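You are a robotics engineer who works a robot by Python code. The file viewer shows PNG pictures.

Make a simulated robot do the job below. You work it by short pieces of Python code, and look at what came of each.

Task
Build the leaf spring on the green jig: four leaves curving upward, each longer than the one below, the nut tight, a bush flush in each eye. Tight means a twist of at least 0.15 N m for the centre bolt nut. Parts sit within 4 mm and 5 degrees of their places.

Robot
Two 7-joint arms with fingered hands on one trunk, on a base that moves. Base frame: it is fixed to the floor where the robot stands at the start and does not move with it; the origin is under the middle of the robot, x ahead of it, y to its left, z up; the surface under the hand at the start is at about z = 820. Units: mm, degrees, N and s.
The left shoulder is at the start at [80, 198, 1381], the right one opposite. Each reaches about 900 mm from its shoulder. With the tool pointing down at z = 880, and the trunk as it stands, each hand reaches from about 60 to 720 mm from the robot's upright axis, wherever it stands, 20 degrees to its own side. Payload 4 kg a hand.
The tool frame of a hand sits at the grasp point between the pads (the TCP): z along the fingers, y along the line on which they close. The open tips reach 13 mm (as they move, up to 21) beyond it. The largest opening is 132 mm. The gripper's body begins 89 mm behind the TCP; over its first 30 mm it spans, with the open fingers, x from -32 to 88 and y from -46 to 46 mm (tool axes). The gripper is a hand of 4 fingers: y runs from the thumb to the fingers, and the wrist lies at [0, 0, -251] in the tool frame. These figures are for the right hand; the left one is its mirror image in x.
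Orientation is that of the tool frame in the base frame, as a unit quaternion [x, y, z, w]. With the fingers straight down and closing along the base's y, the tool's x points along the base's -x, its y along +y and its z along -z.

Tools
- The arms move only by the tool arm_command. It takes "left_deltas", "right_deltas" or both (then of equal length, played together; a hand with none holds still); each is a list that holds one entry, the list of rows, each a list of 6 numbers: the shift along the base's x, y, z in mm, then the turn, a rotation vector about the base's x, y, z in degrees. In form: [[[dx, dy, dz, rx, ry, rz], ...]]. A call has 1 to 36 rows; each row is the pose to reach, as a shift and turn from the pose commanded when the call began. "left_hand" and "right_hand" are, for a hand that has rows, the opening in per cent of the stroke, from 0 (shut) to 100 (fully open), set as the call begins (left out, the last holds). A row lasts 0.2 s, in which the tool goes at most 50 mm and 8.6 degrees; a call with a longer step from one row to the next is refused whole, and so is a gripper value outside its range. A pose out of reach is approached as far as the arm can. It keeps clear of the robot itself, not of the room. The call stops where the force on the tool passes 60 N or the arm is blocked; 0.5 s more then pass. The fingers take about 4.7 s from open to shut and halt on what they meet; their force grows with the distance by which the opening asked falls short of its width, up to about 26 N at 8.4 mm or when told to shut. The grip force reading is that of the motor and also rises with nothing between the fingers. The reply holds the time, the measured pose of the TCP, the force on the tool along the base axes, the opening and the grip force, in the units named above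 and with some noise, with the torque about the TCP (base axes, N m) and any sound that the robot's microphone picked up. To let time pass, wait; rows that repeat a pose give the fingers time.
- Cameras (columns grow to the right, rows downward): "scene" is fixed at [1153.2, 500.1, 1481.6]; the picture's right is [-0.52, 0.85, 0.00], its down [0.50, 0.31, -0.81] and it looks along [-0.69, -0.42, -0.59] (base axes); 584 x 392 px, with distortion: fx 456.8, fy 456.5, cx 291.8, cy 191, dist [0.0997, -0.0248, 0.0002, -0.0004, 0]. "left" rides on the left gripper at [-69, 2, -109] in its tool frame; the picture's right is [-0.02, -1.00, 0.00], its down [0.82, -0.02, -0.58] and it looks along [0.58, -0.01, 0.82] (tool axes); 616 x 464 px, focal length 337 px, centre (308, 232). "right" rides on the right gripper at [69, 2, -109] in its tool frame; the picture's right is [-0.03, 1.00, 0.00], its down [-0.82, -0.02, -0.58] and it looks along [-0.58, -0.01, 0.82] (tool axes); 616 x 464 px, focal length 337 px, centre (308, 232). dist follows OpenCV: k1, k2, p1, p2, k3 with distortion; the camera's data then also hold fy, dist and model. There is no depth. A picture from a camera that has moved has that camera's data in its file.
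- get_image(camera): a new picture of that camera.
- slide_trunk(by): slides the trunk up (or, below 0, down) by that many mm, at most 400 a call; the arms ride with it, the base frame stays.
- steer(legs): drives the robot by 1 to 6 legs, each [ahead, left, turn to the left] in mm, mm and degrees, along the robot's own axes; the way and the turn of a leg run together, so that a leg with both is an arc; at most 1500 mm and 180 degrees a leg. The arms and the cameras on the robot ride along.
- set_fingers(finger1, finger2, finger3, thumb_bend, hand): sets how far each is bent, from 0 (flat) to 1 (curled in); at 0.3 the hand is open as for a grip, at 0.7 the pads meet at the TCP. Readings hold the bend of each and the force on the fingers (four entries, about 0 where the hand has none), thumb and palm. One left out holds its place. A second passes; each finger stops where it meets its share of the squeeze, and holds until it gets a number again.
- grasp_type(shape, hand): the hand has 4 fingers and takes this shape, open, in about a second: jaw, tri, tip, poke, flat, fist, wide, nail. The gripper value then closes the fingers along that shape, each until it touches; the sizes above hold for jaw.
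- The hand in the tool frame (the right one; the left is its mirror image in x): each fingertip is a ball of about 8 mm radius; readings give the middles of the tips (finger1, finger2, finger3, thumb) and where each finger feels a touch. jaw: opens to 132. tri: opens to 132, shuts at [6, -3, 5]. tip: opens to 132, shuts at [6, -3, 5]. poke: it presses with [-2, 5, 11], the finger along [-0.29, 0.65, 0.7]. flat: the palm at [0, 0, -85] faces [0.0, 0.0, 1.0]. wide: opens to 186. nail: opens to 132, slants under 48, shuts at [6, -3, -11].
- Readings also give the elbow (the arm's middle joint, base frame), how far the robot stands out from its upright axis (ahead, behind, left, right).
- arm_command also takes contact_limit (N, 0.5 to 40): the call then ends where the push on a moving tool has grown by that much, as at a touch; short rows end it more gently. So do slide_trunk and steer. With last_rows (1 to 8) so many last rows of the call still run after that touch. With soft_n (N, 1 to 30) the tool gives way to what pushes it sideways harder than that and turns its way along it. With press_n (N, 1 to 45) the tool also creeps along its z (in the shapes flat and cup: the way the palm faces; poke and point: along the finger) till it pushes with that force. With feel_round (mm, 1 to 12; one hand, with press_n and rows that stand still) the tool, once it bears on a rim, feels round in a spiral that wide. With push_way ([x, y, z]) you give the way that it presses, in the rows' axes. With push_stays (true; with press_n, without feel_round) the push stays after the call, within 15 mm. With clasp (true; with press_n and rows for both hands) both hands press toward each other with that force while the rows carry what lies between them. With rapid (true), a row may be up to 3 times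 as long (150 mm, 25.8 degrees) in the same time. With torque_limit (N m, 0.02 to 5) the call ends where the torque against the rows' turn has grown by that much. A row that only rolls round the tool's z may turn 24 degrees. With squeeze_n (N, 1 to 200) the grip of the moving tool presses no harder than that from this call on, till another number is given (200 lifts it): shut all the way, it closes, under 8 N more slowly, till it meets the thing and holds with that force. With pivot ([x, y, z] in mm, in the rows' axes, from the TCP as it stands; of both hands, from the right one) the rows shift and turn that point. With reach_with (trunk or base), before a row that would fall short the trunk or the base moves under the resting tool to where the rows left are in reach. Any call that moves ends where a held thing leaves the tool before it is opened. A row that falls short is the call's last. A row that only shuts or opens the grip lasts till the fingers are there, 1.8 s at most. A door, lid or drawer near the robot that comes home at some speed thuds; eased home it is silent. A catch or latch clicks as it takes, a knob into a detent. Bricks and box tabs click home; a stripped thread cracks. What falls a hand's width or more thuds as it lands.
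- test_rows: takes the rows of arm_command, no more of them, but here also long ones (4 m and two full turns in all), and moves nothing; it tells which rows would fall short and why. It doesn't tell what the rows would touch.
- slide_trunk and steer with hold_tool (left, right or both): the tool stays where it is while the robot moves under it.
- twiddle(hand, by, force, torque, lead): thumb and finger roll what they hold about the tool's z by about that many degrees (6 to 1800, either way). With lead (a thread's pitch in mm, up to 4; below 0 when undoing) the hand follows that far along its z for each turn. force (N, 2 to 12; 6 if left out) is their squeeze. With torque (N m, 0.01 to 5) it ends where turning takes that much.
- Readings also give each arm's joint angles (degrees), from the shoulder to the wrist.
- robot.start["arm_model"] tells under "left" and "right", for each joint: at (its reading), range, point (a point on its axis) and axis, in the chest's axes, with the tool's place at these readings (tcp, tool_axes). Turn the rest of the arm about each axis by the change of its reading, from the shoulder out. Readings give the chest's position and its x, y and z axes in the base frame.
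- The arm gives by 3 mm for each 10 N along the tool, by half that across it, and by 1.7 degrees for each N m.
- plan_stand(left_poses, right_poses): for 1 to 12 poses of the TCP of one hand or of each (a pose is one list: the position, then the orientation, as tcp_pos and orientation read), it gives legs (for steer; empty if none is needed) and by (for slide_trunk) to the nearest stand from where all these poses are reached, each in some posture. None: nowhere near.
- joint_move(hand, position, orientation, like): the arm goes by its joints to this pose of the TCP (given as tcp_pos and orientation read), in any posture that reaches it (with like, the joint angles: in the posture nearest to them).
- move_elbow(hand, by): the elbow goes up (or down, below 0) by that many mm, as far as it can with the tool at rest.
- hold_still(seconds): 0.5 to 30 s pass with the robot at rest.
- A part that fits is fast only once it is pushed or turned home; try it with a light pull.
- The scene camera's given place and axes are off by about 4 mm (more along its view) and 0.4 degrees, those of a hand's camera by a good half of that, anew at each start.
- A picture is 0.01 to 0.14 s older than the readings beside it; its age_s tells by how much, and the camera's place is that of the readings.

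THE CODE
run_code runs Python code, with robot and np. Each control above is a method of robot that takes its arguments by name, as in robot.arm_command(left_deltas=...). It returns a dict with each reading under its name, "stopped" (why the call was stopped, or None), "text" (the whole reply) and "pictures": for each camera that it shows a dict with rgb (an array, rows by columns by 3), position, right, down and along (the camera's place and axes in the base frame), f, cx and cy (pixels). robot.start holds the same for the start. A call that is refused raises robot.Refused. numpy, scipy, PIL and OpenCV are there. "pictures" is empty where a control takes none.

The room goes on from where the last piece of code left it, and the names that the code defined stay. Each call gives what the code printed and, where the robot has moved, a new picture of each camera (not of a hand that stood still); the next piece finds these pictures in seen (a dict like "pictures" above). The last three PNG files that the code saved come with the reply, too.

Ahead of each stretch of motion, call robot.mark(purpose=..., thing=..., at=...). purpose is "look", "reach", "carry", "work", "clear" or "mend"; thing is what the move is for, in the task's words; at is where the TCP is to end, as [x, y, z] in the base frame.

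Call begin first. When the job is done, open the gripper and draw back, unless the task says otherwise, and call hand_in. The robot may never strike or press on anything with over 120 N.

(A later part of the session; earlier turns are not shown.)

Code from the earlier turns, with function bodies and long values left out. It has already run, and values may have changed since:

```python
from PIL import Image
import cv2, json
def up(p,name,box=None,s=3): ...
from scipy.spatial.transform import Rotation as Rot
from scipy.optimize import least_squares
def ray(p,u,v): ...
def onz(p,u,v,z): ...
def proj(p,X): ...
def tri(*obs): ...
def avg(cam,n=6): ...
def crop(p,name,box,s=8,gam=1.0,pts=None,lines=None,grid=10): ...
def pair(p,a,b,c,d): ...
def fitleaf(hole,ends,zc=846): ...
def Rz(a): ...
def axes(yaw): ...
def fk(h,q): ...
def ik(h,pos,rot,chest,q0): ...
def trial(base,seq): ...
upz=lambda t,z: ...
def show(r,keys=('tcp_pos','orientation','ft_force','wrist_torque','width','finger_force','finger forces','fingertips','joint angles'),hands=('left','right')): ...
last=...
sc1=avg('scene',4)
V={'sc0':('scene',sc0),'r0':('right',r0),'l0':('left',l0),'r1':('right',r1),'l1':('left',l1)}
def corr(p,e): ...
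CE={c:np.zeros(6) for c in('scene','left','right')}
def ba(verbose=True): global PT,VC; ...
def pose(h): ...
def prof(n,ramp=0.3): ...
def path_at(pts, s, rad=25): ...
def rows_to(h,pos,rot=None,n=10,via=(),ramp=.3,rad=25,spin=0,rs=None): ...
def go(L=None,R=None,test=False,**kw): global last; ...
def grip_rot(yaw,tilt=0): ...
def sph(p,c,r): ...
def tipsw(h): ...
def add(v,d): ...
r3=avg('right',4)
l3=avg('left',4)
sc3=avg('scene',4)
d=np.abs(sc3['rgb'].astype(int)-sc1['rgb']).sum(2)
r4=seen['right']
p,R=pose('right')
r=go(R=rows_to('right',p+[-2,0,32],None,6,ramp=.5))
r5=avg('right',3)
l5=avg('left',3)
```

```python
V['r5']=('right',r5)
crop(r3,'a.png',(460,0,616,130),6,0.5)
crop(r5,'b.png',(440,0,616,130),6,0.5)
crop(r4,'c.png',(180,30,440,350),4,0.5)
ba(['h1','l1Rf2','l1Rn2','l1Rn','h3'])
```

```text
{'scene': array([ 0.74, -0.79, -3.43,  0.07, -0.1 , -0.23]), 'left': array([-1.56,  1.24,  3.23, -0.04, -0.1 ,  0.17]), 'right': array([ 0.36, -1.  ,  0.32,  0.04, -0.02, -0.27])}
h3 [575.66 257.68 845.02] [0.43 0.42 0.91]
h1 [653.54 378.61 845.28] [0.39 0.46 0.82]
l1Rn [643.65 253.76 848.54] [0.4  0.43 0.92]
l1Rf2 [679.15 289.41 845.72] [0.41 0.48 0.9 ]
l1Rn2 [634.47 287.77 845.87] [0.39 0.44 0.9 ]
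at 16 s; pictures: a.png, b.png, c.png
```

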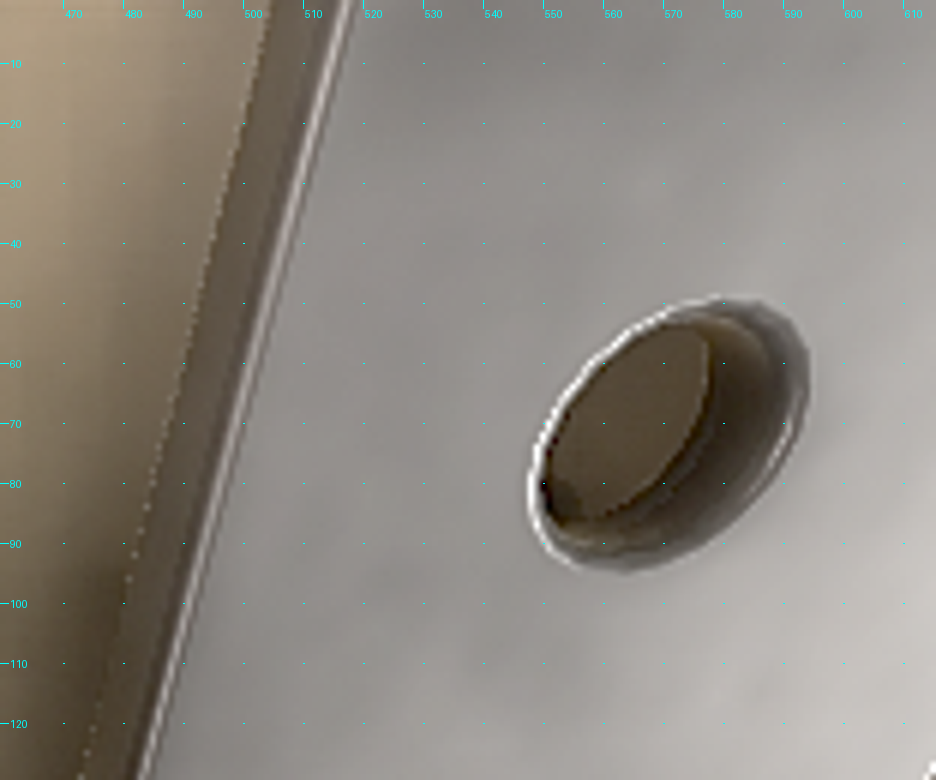

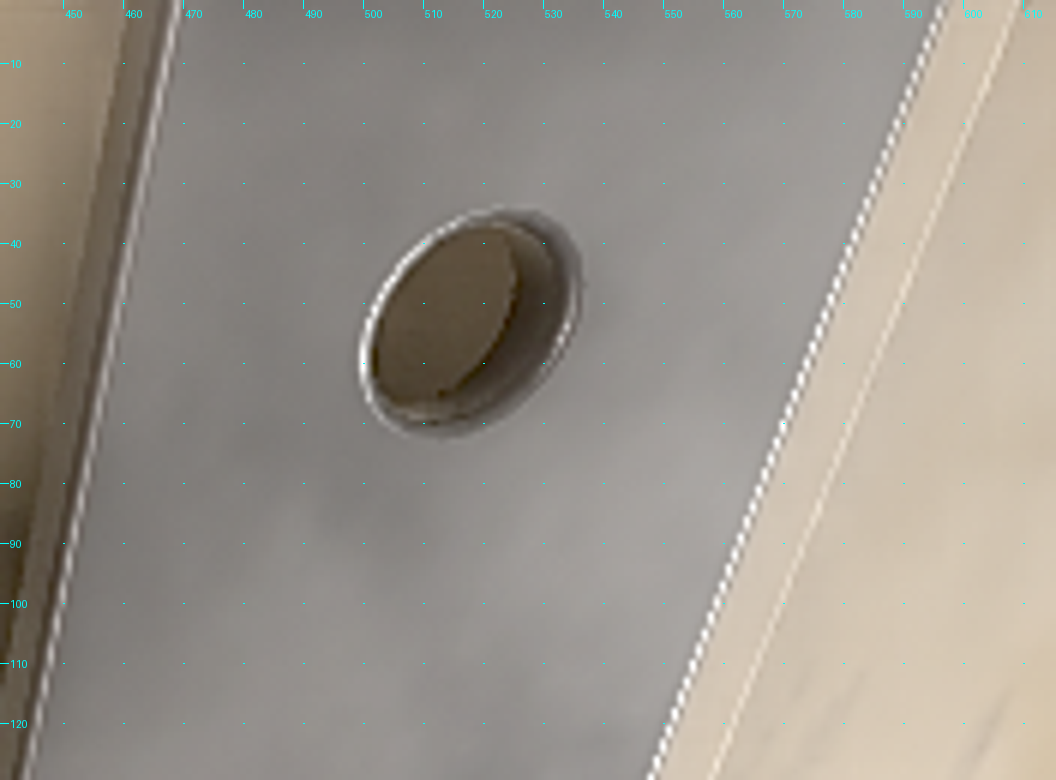

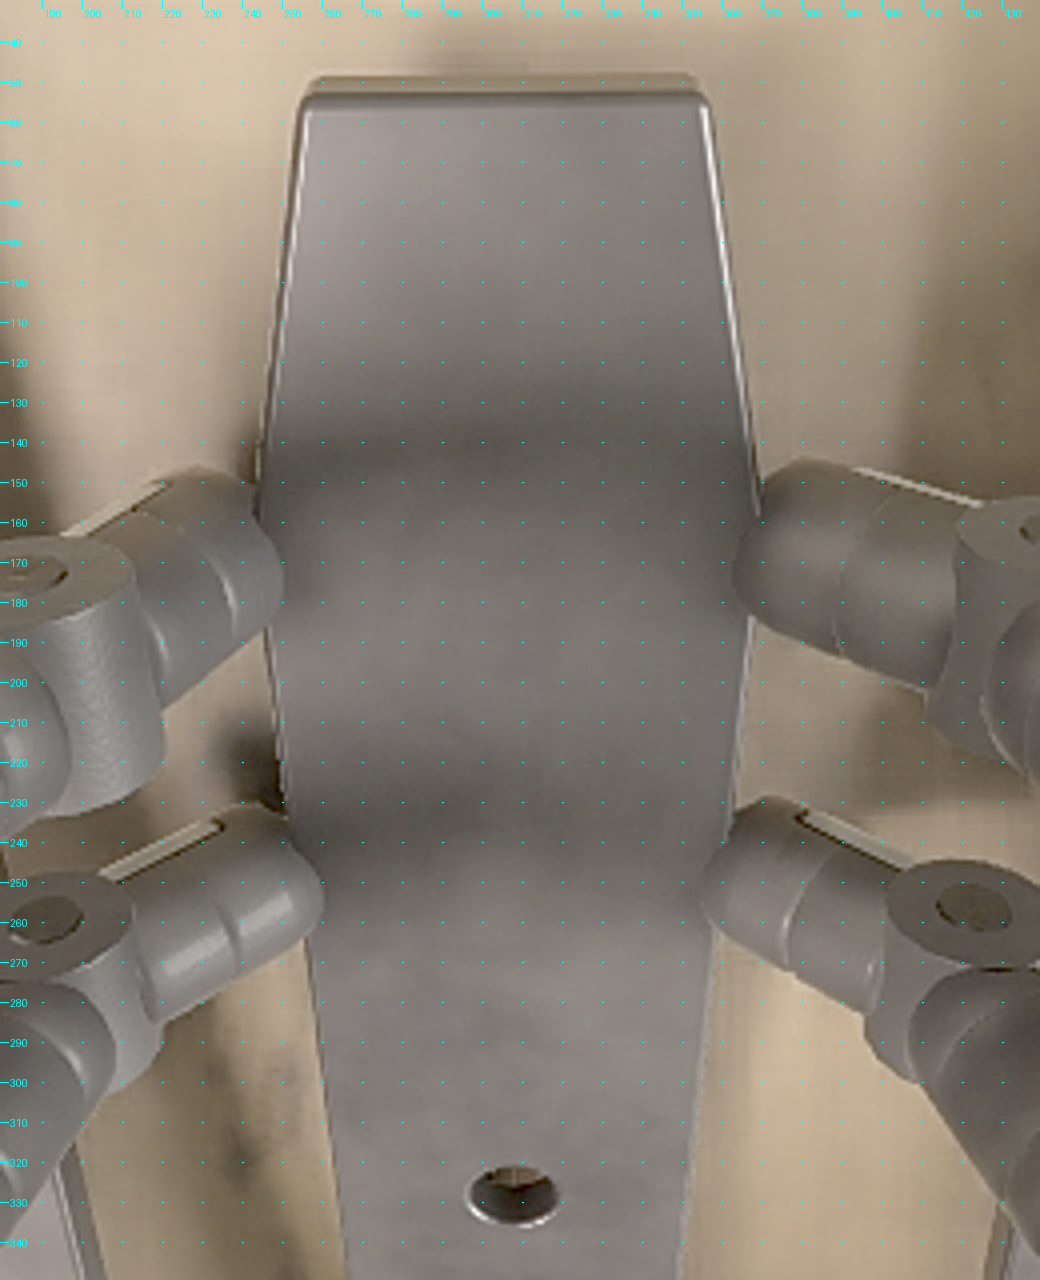

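```python
add('r3',{'h3':(571,72)});add('r5',{'h3':(517.8,53)})
def cam(h,p): return corr(p,CE[h])
q=cam('right',r5)
hc=onz(q,305.2,285,845);a=(onz(q,257.3,38.7,848.3)+onz(q,339,37.5,848.3))/2;b=(onz(q,290.3,402,848.3)+onz(q,327.3,401.7,848.3))/2
yaw=np.degrees(np.arctan2(-(b-a)[0],(b-a)[1]));print(hc,a,b,yaw,onz(cam('left',l5),307.7,220.8,845))
ex,ey=axes(yaw);g=hc-68*ey-0.5*ex;g[2]=843.2
robot.mark(purpose='mend',thing='shortest leaf',at=list(g))
p,R=pose('right')
full=rows_to('right',g,grip_rot(yaw),1)[0]
s=np.array([.03,.07,.11,.15,.2,.25,.3,.36,.45,.6,.78,.93,1,1]);sx=np.clip(s/.36,0,1)
rows=np.outer(sx,full);rows[:,2]=s*full[2]
r=go(R=rows,right_hand=39);show(r,hands=['right']);print(g,r.get('right_touch'))
if r['stopped'] is None and max(r['right_finger forces'])<4:
    r=go(R=[[0,0,g[2]-r['right_tcp_pos'][2],0,0,0]]*3,right_hand=0);show(r,hands=['right']);print(r.get('right_touch'))
```

```text
[652.1  378.84 845.  ] [656.25 254.94 848.3 ] [647.62 501.79 848.3 ] 2.004241265387776 [652.19 377.35 845.  ]
t 19.4 stopped: None
  right {'tcp_pos': [652.6, 311.5, 844.2], 'orientation': [0.719, -0.695, 0.001, 0.001], 'ft_force': [-1.7, -0.1, 0.7], 'wrist_torque': [-0.02, -0.06, 0.03], 'width': 50.9, 'finger_force': 0.1, 'finger forces': [0.0, 0.0, 1.0, 0.0, 0.1, 0.0], 'fingertips': [[17.9, 32.9, 4.7], [-17.7, 32.9, 3.9], [-18.6, -32.9, 4.7], [18.0, -34.3, 4.8]], 'joint angles': [-40.6, 17.5, 28.2, 44.0, 144.8, 109.0, 3.7]}
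   right joints allow a turn about the tool's z of [170.0, -180.0]
[653.98 310.86 843.2 ] [None, None, [-19.1, -54.4, -8.7], None]
t 20.5 stopped: None
  right {'tcp_pos': [652.4, 311.4, 840.4], 'orientation': [0.718, -0.696, 0.001, 0.003], 'ft_force': [-0.5, 0.6, 1.2], 'wrist_torque': [-0.05, -0.08, -0.02], 'width': 24.5, 'finger_force': 25.8, 'finger forces': [0.0, 1.8, 0.0, 0.0, 0.6, 0.1], 'fingertips': [[18.4, 3.7, -4.3], [-17.5, 5.4, -3.3], [-18.3, -7.0, -1.8], [18.3, -9.1, -1.5]], 'joint angles': [-40.5, 17.6, 27.8, 43.8, 145.0, 108.6, 3.9]}
   right joints allow a turn about the tool's z of [170.0, -180.0]
[None, [-19.9, 26.3, -27.3], None, [17.5, -16.0, -21.4]]
at 20 s; pictures: scene, right
```

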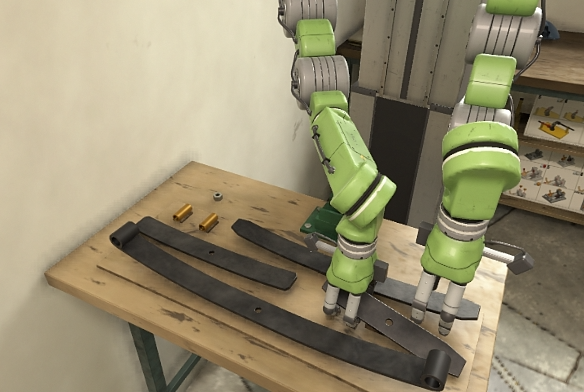

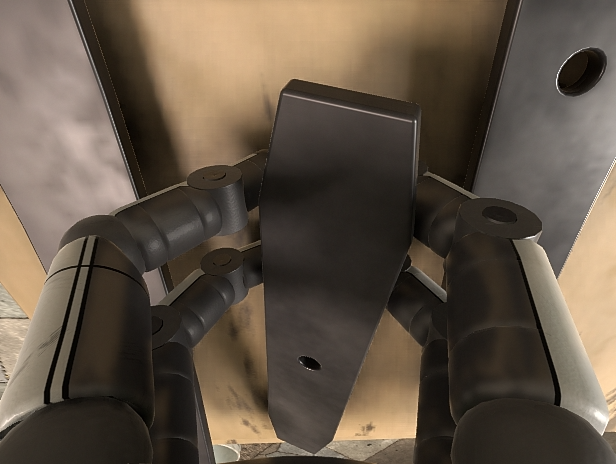

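```python
def still(t=0.5):
    global last
    last=robot.hold_still(seconds=t);return last
print(last['text'])
print(go(R=[[0,0,0,0,0,0]],test=True))
r6=avg('right',3);l6=avg('left',3);sc6=avg('scene',4)
print(r6['position'],seen['right']['position'])
crop(l6,'a.png',(180,0,480,400),3.5,0.5)
crop(sc6,'b.png',(290,250,490,392),7,0.6)
```

```text
time: 20.5
left_tcp_pos: [649.1, 445.5, 941.2]
left_orientation: [0.719, -0.695, -0.001, 0.002]
left_ft_force: [-0.5, -0.4, -0.2]
left_mean force: [0.14, -0.05, -0.26]
left_wrist_torque: [0.03, 0.02, 0.0]
left_width: 55.6
left_finger_force: 0.1
left_shape: jaw
left_bend: [0.53, 0.53, 0.53, 0.53]
left_finger forces: [0.1, 0.1, 0.0, 0.0, 0.1, 0.0]
left_fingertips: [[-17.7, 35.2, 5.2], [18.0, 34.5, 4.4], [17.7, -34.6, 5.1], [-18.7, -36.8, 4.2]]
left_joint angles: [9.8, -2.7, 28.7, 92.3, 75.2, -165.1, -112.5]
left_elbow: [369.3, 398.8, 1083.4]
right_tcp_pos: [652.4, 311.4, 840.4]
right_orientation: [0.718, -0.696, 0.001, 0.003]
right_ft_force: [-0.5, 0.6, 1.2]
right_mean force: [0.14, 0.0, 0.54]
right_wrist_torque: [-0.05, -0.08, -0.02]
right_width: 24.5
right_finger_force: 25.8
right_shape: jaw
right_bend: [0.74, 0.73, 0.73, 0.64]
right_finger forces: [0.0, 1.8, 0.0, 0.0, 0.6, 0.1]
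right_fingertips: [[18.4, 3.7, -4.3], [-17.5, 5.4, -3.3], [-18.3, -7.0, -1.8], [18.3, -9.1, -1.5]]
right_touch: [-, [-19.9, 26.3, -27.3], -, [17.5, -16.0, -21.4]]
right_joint angles: [-40.5, 17.6, 27.8, 43.8, 145.0, 108.6, 3.9]
right_elbow: [419.6, 114.6, 1131.7]
right joints allow a turn about the tool's z of: [170.0, -180.0]
trunk travel left (down, up): [-795.0, 45.0]
robot x, y, heading: [193.2, 182.7, 0.0]
stands out: [530.0, 275.0, 359.0, 292.0]
chest position: [194.1, 183.9, 1385.8]
chest axes: [[1.0, 0.0, -0.0024], [0.0, 1.0, -0.0012], [0.0024, 0.0012, 1.0]]
every row is in reach
right fingertips at the last pose, as now bent (base frame): [[651.0, 292.0, 847.0], [647.0, 328.0, 846.0], [658.0, 329.0, 845.0], [663.0, 293.0, 844.0]]
[652.9 242.3 949.2] [652.9 242.3 949.2]
at 20 s; pictures: scene, a.png, b.png
```

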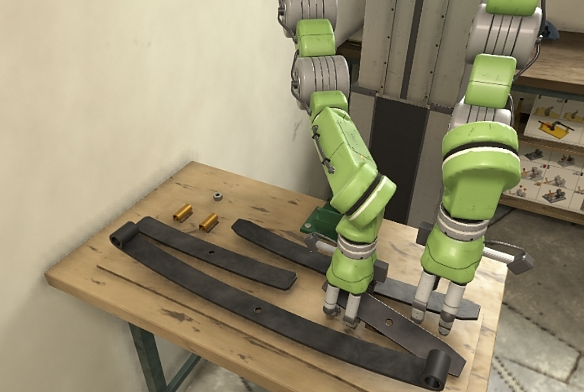

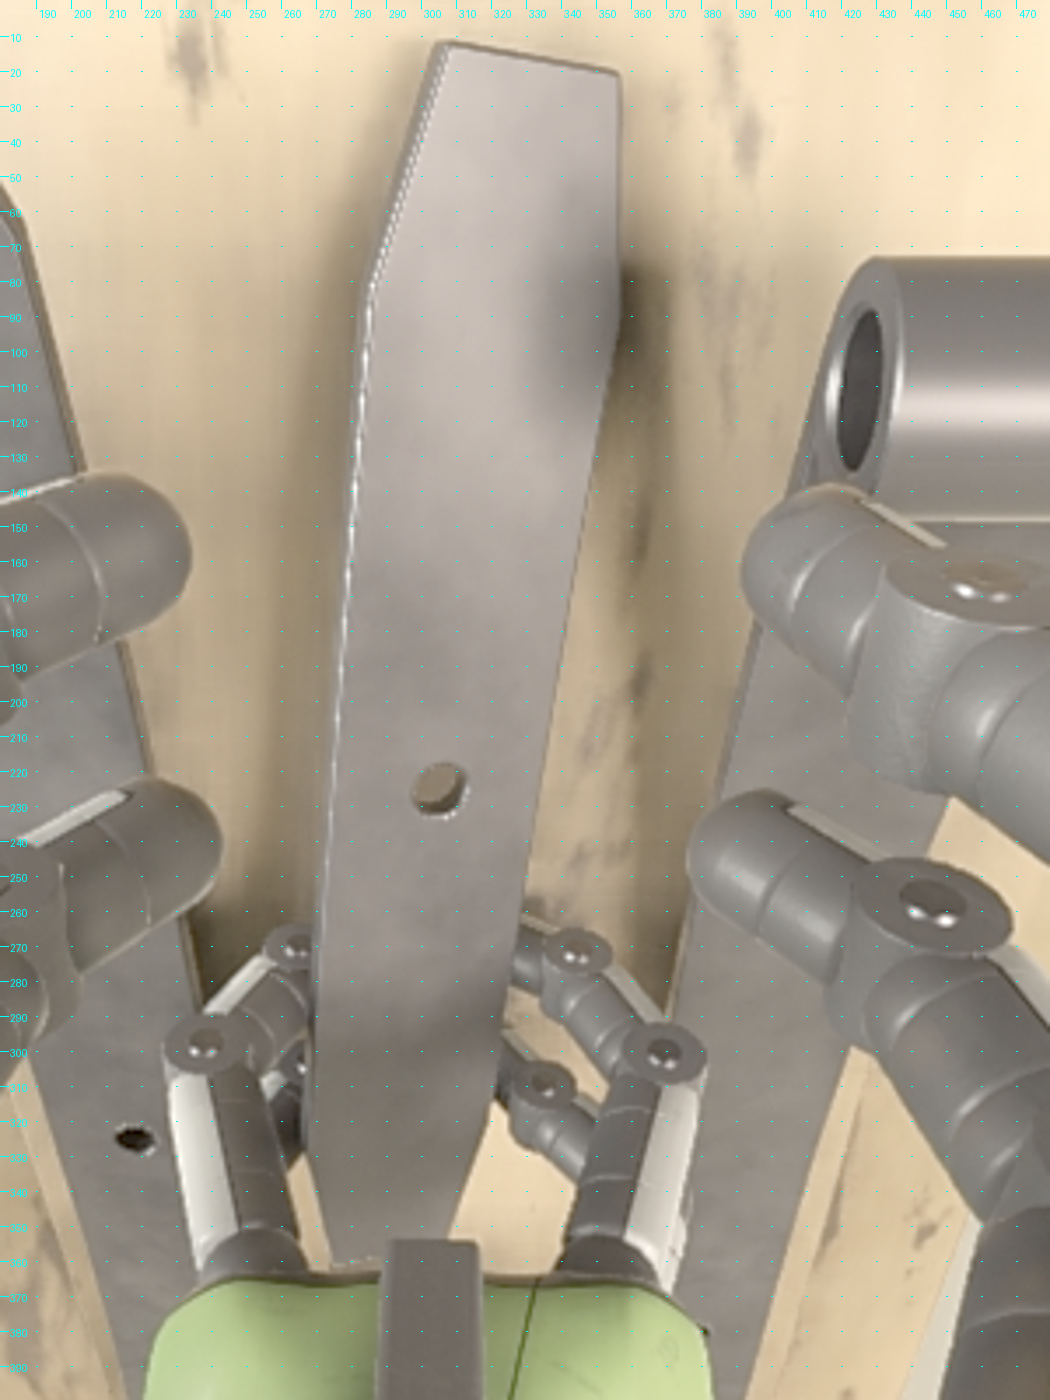

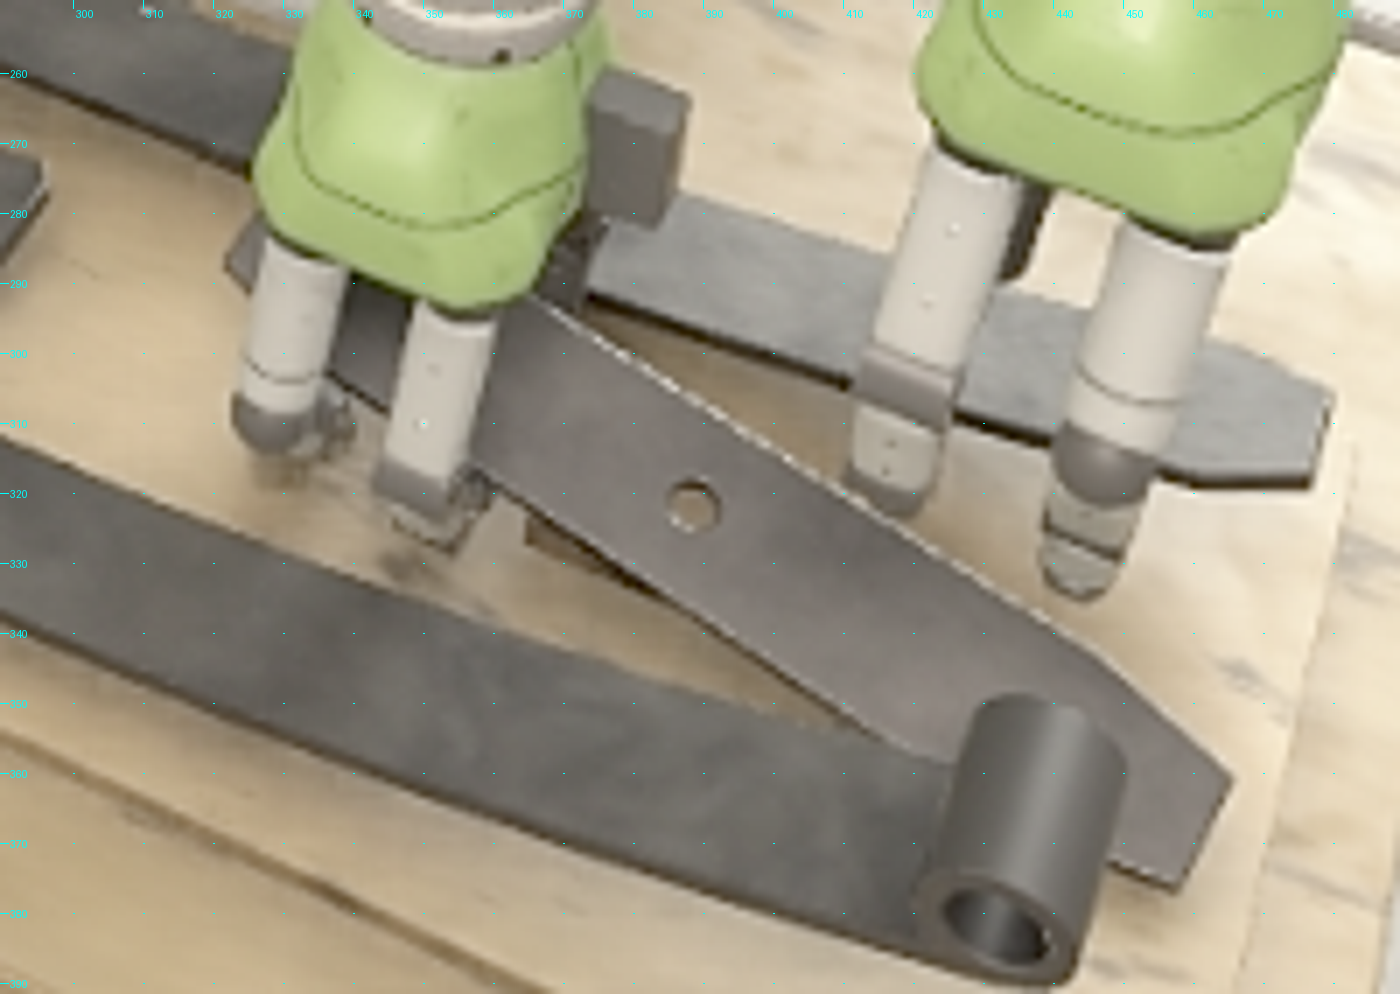

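```python
def cmdpos(h):
    # commanded TCP position, read from the test's rounded fingertips
    import re
    est=[]
    for d in (0,.2,.4,.6,.8):
        t=robot.test_rows(**{h+'_deltas':[[[d,d,d,0,0,0]]]})['text']
        tp=np.array(json.loads(t[t.index('[['):t.rindex(']]')+2]));est.append(tp.mean(0)-d)
    return np.mean(est,0)-pose(h)[1].apply(np.mean(last[h+'_fingertips'],0))
print(cmdpos('right'),cmdpos('left'))
robot.mark(purpose='mend',thing='shortest leaf',at=[652,311,846])
s=np.array([0,0,0,0,.1,.25,.45,.65,.85,1,1])
r=go(R=np.outer(s,[-1,0,3.5,0,0,0]),right_hand=40);show(r,hands=['right']);print(r.get('right_touch'),r.get('right_mean force'),cmdpos('right'))
r7=avg('right',3);l7=avg('left',3)
crop(r7,'a.png',(200,30,420,464),3,0.5)
crop(l7,'b.png',(200,0,420,400),3,0.5)
```

```text
[653.09 310.7  842.38] [649.45 446.32 941.68]
t 23.4 stopped: None
  right {'tcp_pos': [652.7, 310.5, 845.2], 'orientation': [0.718, -0.696, 0.001, 0.001], 'ft_force': [-1.2, 0.0, -0.5], 'wrist_torque': [0.0, -0.02, -0.02], 'width': 53.1, 'finger_force': 0.1, 'finger forces': [0.0, 0.0, 0.0, 0.0, 0.0, 0.0], 'fingertips': [[18.0, 33.8, 5.5], [-18.3, 33.5, 5.2], [-18.2, -34.1, 4.9], [18.0, -35.3, 5.0]], 'joint angles': [-40.6, 17.1, 28.7, 44.4, 144.4, 109.7, 3.3]}
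   right joints allow a turn about the tool's z of [170.0, -180.0]
None None [651.88 310.37 846.25]
at 23 s; pictures: scene, right, a.png, b.png
```

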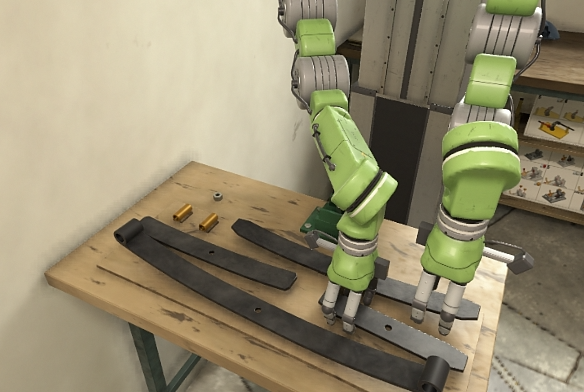

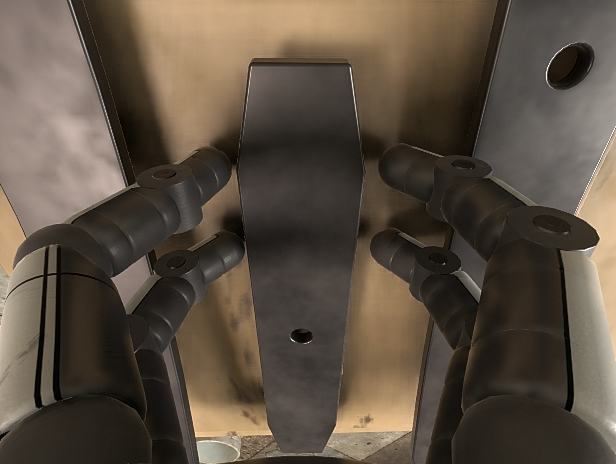

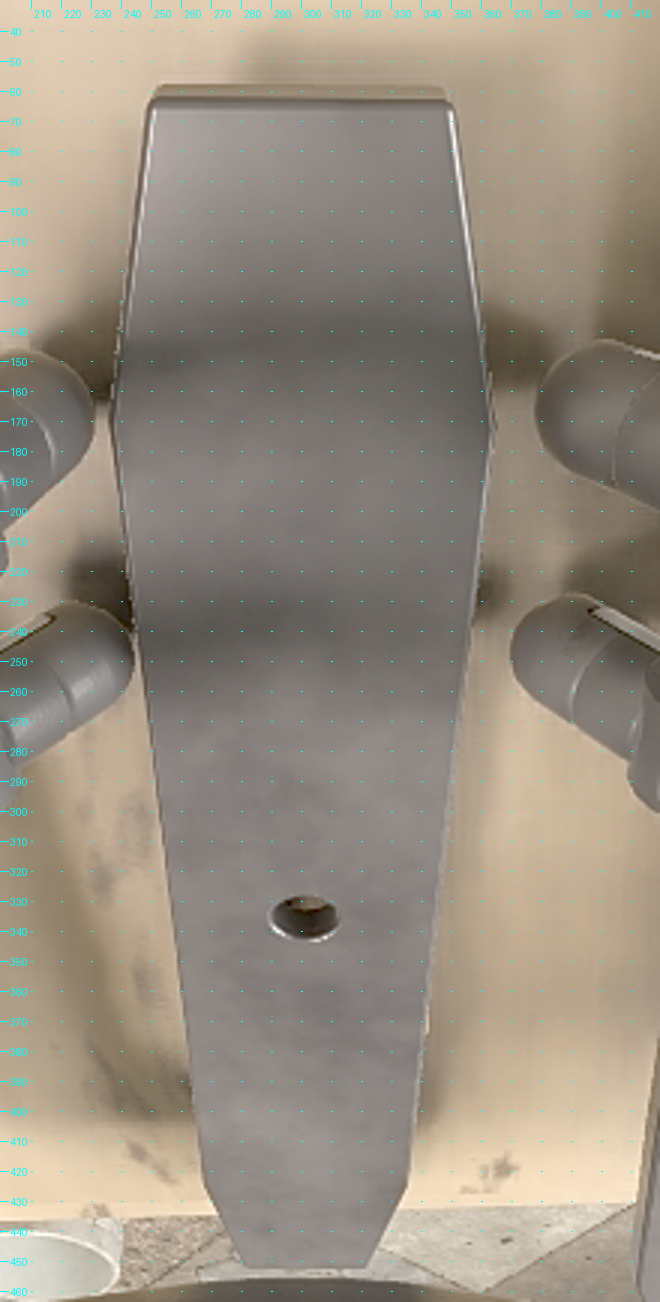

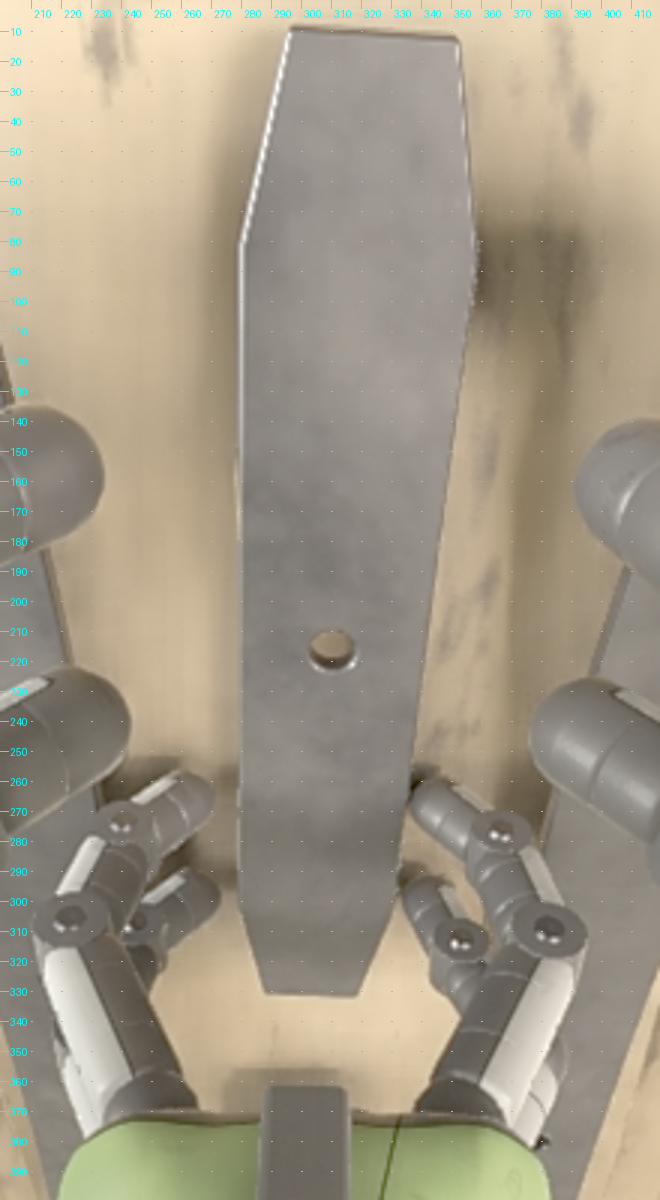

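```python
def yawof(a,b): return np.degrees(np.arctan2(-(b-a)[0],(b-a)[1]))
q=cam('right',r7)
hc=onz(q,301.3,335.8,845);a=(onz(q,249.5,64,848.3)+onz(q,351,64.2,848.3))/2;b=(onz(q,280.6,452,848.3)+onz(q,321.7,452.3,848.3))/2
yaw=yawof(a,b);print(hc,a,b,yaw)
ex,ey=axes(yaw);g=hc-68*ey;g[2]=845.2
full=rows_to('right',g,grip_rot(yaw),1)[0];full[:3]=g-(cmdpos('right')+pose('right')[0])/2;print(full)
robot.mark(purpose='mend',thing='shortest leaf',at=list(g))
r=go(R=np.outer([.6,1],full));show(r,hands=['right'])
if abs(r['right_tcp_pos'][2]-845.4)<1:
    r=go(R=[[0]*6]*2,right_hand=30);show(r,hands=['right']);print(r.get('right_touch'),r.get('right_mean force'))
r8=avg('right',3);crop(r8,'c.png',(180,30,440,350),4,0.5)
```

```text
[652.98 381.3  845.  ] [653.37 258.06 848.3 ] [652.86 504.15 848.3 ] 0.11973602958897472
[ 0.83  2.86 -0.53  0.16  0.   -1.66]
t 24.4 stopped: None
  right {'tcp_pos': [652.3, 313.6, 846.1], 'orientation': [0.708, -0.706, -0.002, -0.002], 'ft_force': [0.4, -0.7, -0.2], 'wrist_torque': [0.02, 0.01, 0.02], 'width': 53.1, 'finger_force': 0.0, 'finger forces': [0.0, 0.1, 0.1, 0.1, 0.1, 0.1], 'fingertips': [[18.0, 33.8, 5.5], [-18.3, 33.5, 5.2], [-18.2, -34.1, 4.9], [18.0, -35.3, 5.0]], 'joint angles': [-40.7, 17.5, 28.3, 44.4, 144.9, 109.5, 5.1]}
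   right joints allow a turn about the tool's z of [170.0, -180.0]
t 25.7 stopped: None
  right {'tcp_pos': [652.2, 312.9, 845.7], 'orientation': [0.709, -0.705, 0.0, 0.0], 'ft_force': [0.1, 0.9, -0.7], 'wrist_torque': [0.02, 0.01, -0.03], 'width': 42.0, 'finger_force': 9.0, 'finger forces': [8.5, 8.7, 8.7, 0.1, 8.5, 0.1], 'fingertips': [[18.6, 27.8, 4.7], [-18.3, 27.0, 4.9], [-17.6, -28.0, 4.9], [18.2, -28.2, 5.3]], 'joint angles': [-40.7, 17.6, 28.2, 44.2, 144.8, 109.3, 5.2]}
   right joints allow a turn about the tool's z of [170.0, -180.0]
[[17.4, 22.1, 4.2], [-18.1, 21.6, 5.2], [-18.6, -23.8, 4.9], [17.3, -23.0, 5.5]] [0.4, 0.0, 0.06]
at 26 s; pictures: scene, right, c.png
```

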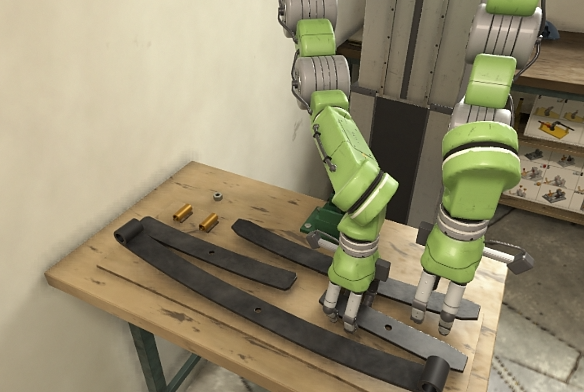

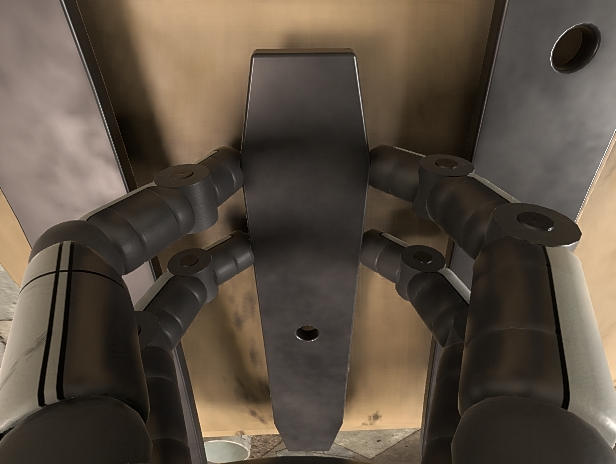

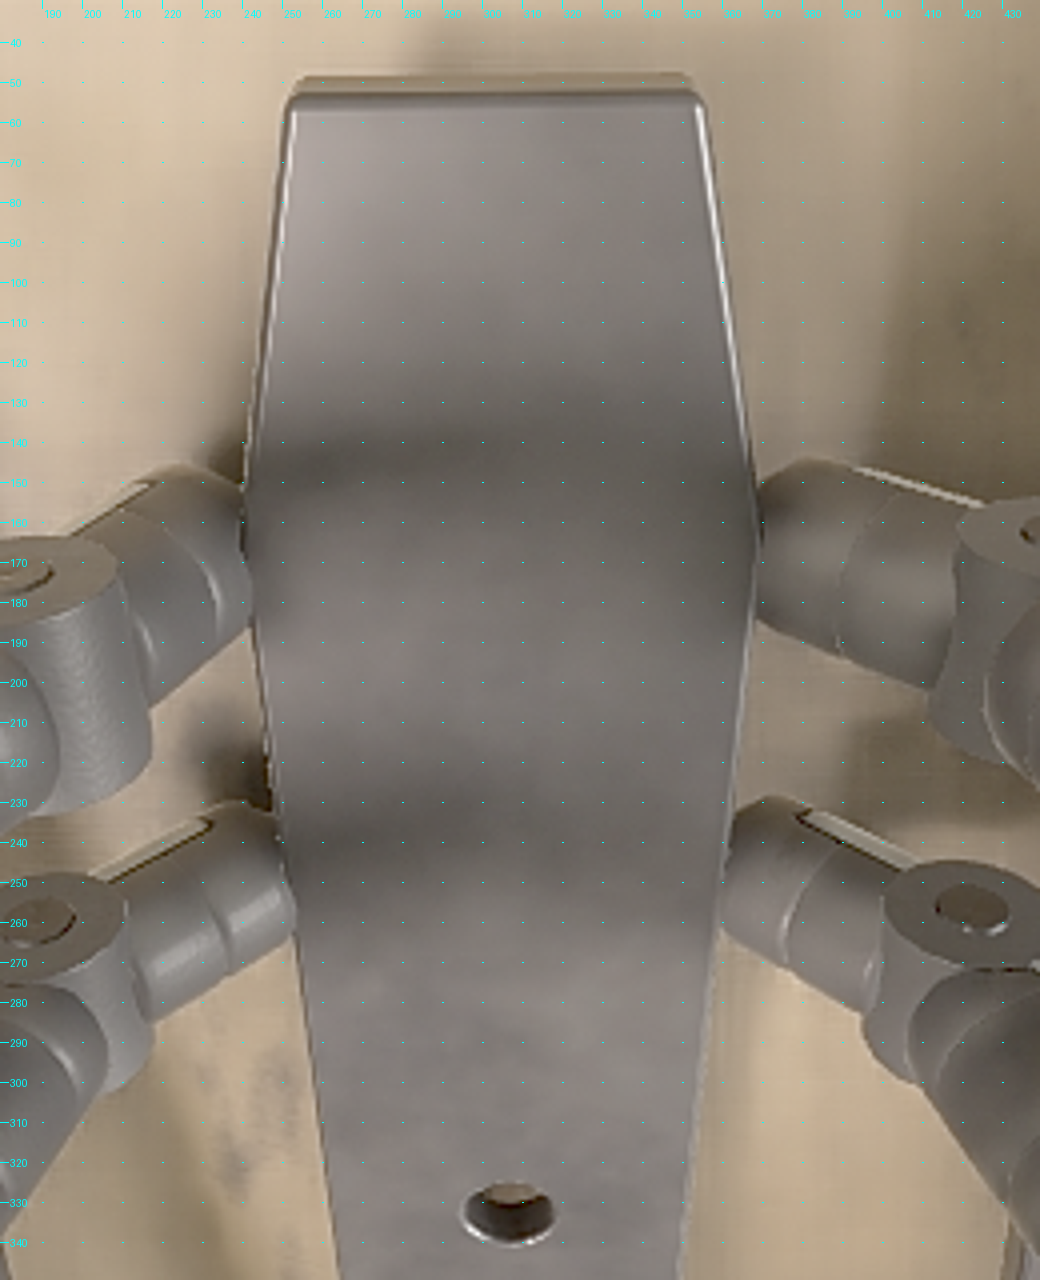

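```python
robot.mark(purpose='carry',thing='shortest leaf',at=[455,117,866])
r=go(R=np.outer([0,0,1.5,4,8,12,15,16,16,16],[0,0,1,0,0,0]),right_hand=27.5);show(r,hands=['right']);print(r.get('right_touch'),r.get('right_mean force'))
r9=avg('right',3);l9=avg('left',3)
crop(r9,'a.png',(200,30,420,464),3,0.5)
crop(l9,'b.png',(200,0,420,400),3,0.5)
```

```text
t 28.0 stopped: None
  right {'tcp_pos': [654.0, 312.3, 862.0], 'orientation': [0.71, -0.704, 0.002, 0.001], 'ft_force': [-0.2, 0.2, -5.0], 'wrist_torque': [-0.25, 0.0, -0.01], 'width': 42.2, 'finger_force': 17.4, 'finger forces': [15.5, 13.5, 14.0, 0.0, 15.3, 0.0], 'fingertips': [[18.6, 27.8, 4.7], [-18.3, 27.0, 4.9], [-17.6, -28.0, 4.9], [19.1, -26.6, 4.2]], 'joint angles': [-40.8, 16.3, 31.0, 45.4, 142.6, 113.1, 3.2]}
   right joints allow a turn about the tool's z of [170.0, -180.0]
[[18.2, 23.8, 4.6], [-18.2, 22.5, 4.9], [-18.3, -23.2, 5.4], [17.9, -22.3, 4.3]] [0.24, 0.23, -4.12]
at 28 s; pictures: scene, right, a.png, b.png
```

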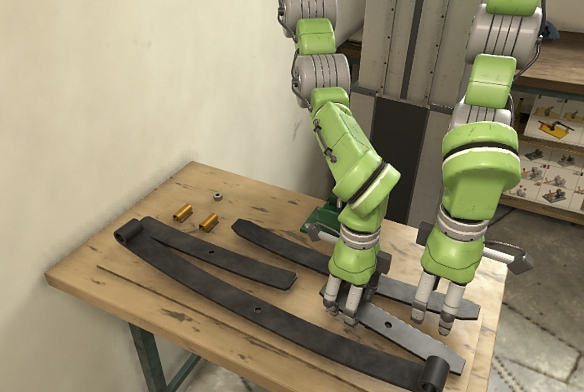

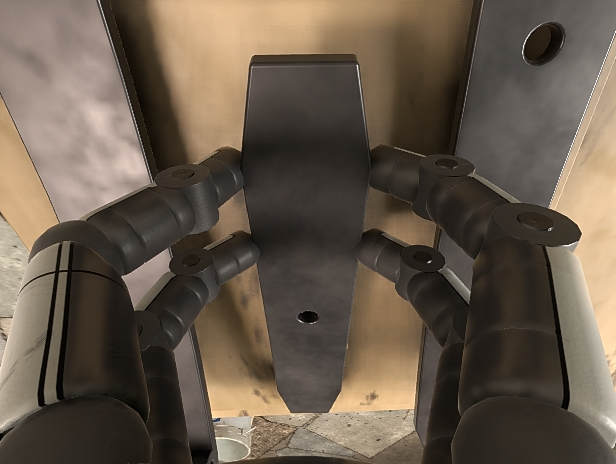

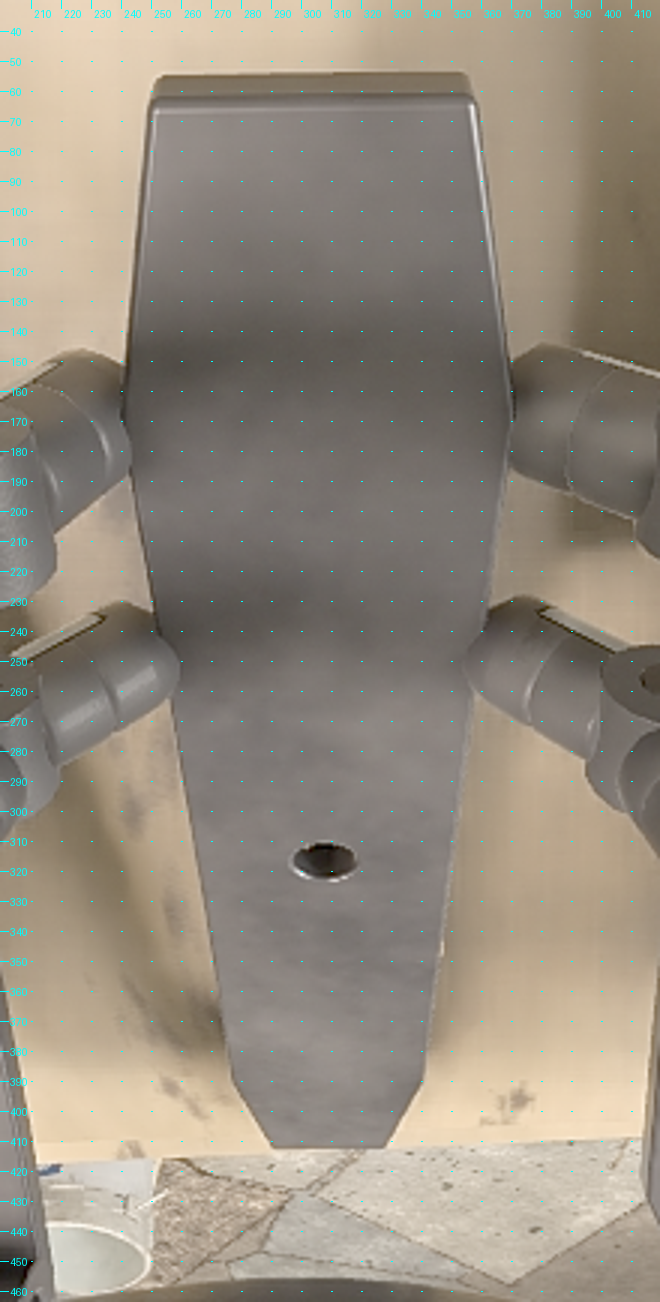

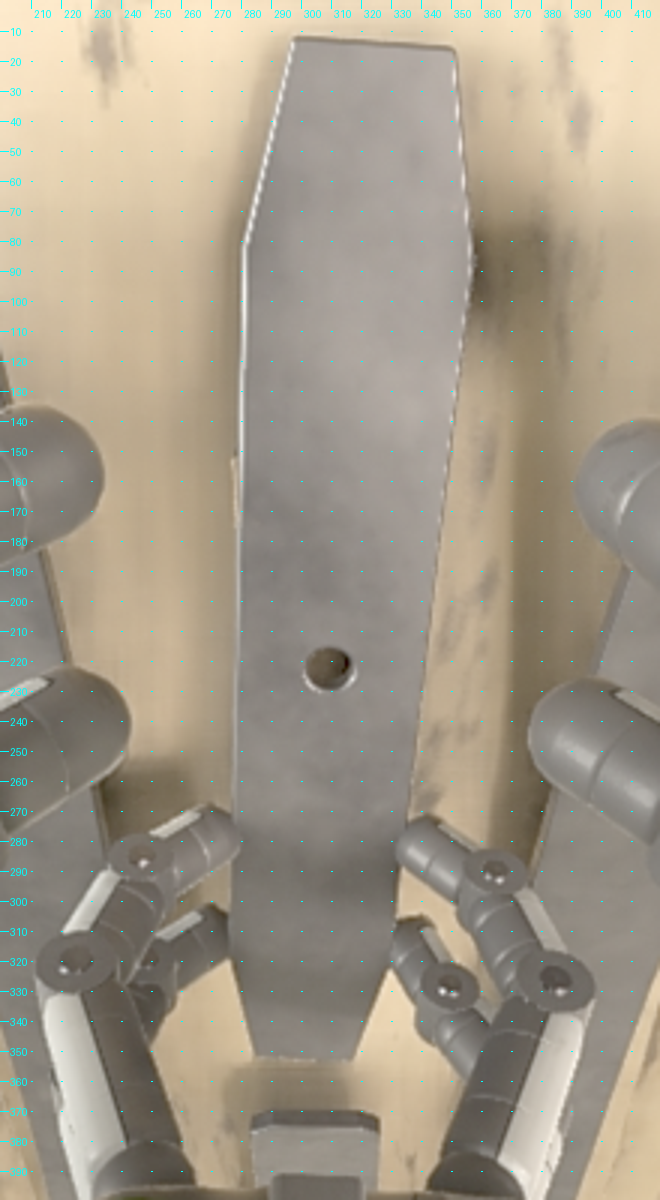

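```python
sc9=avg('scene',4)
def fitpose(model,obs,x0):
    def f(x):
        Rm=Rot.from_euler('xyz',x[3:],degrees=True)
        return np.concatenate([proj(p,x[:3]+Rm.apply(model[k]))[0]-uv for p,d in obs for k,uv in d.items()])
    r=least_squares(f,x0);return r.x,np.abs(r.fun).max()
M1={'h':[0,0,0],'Rn':[-14.3,-123.8,3.2],'Rf':[14.3,-123.8,3.2],'Ln':[-14.3,123.8,3.2],'Lf':[14.3,123.8,3.2]}
print(fitpose(M1,[(cam('right',r9),{'h':(307.6,316.8),'Rf':(249.5,63.5),'Rn':(358.6,62),'Lf':(290,412.3),'Ln':(327.8,412.2)}),(cam('left',l9),{'h':(309.3,222.7),'Ln':(297,12.3),'Lf':(351.3,16),'Rn':(284.3,352.5),'Rf':(317,353)})],[653,380,850,0,0,0]))
crop(l9,'a.png',(380,40,616,300),5,0.6)
crop(sc9,'b.png',(95,180,310,330),7,0.6)
# outline of the right hand's inner fingers, seen by the left camera
P7=np.array([652.7,310.5,845.2]);R7=Rot.from_quat([0.718,-0.696,0.001,0.001])
ln=[[P7+R7.apply([-22,y,z]) for z in (15,-90)] for y in (-70,-60,-50,-40,40,50,60,70)]+[[P7+R7.apply([-22,y,z]) for y in (-70,70)] for z in (0,-20,-40,-60,-80)]
crop(cam('left',l7),'c.png',(190,240,420,400),7,0.5,lines=ln,grid=0)
```

```text
(array([654.66, 380.98, 851.16,  -7.72,   0.01,  -0.34]), np.float64(1.1483622512414513))
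at 28 s; pictures: a.png, b.png, c.png
```

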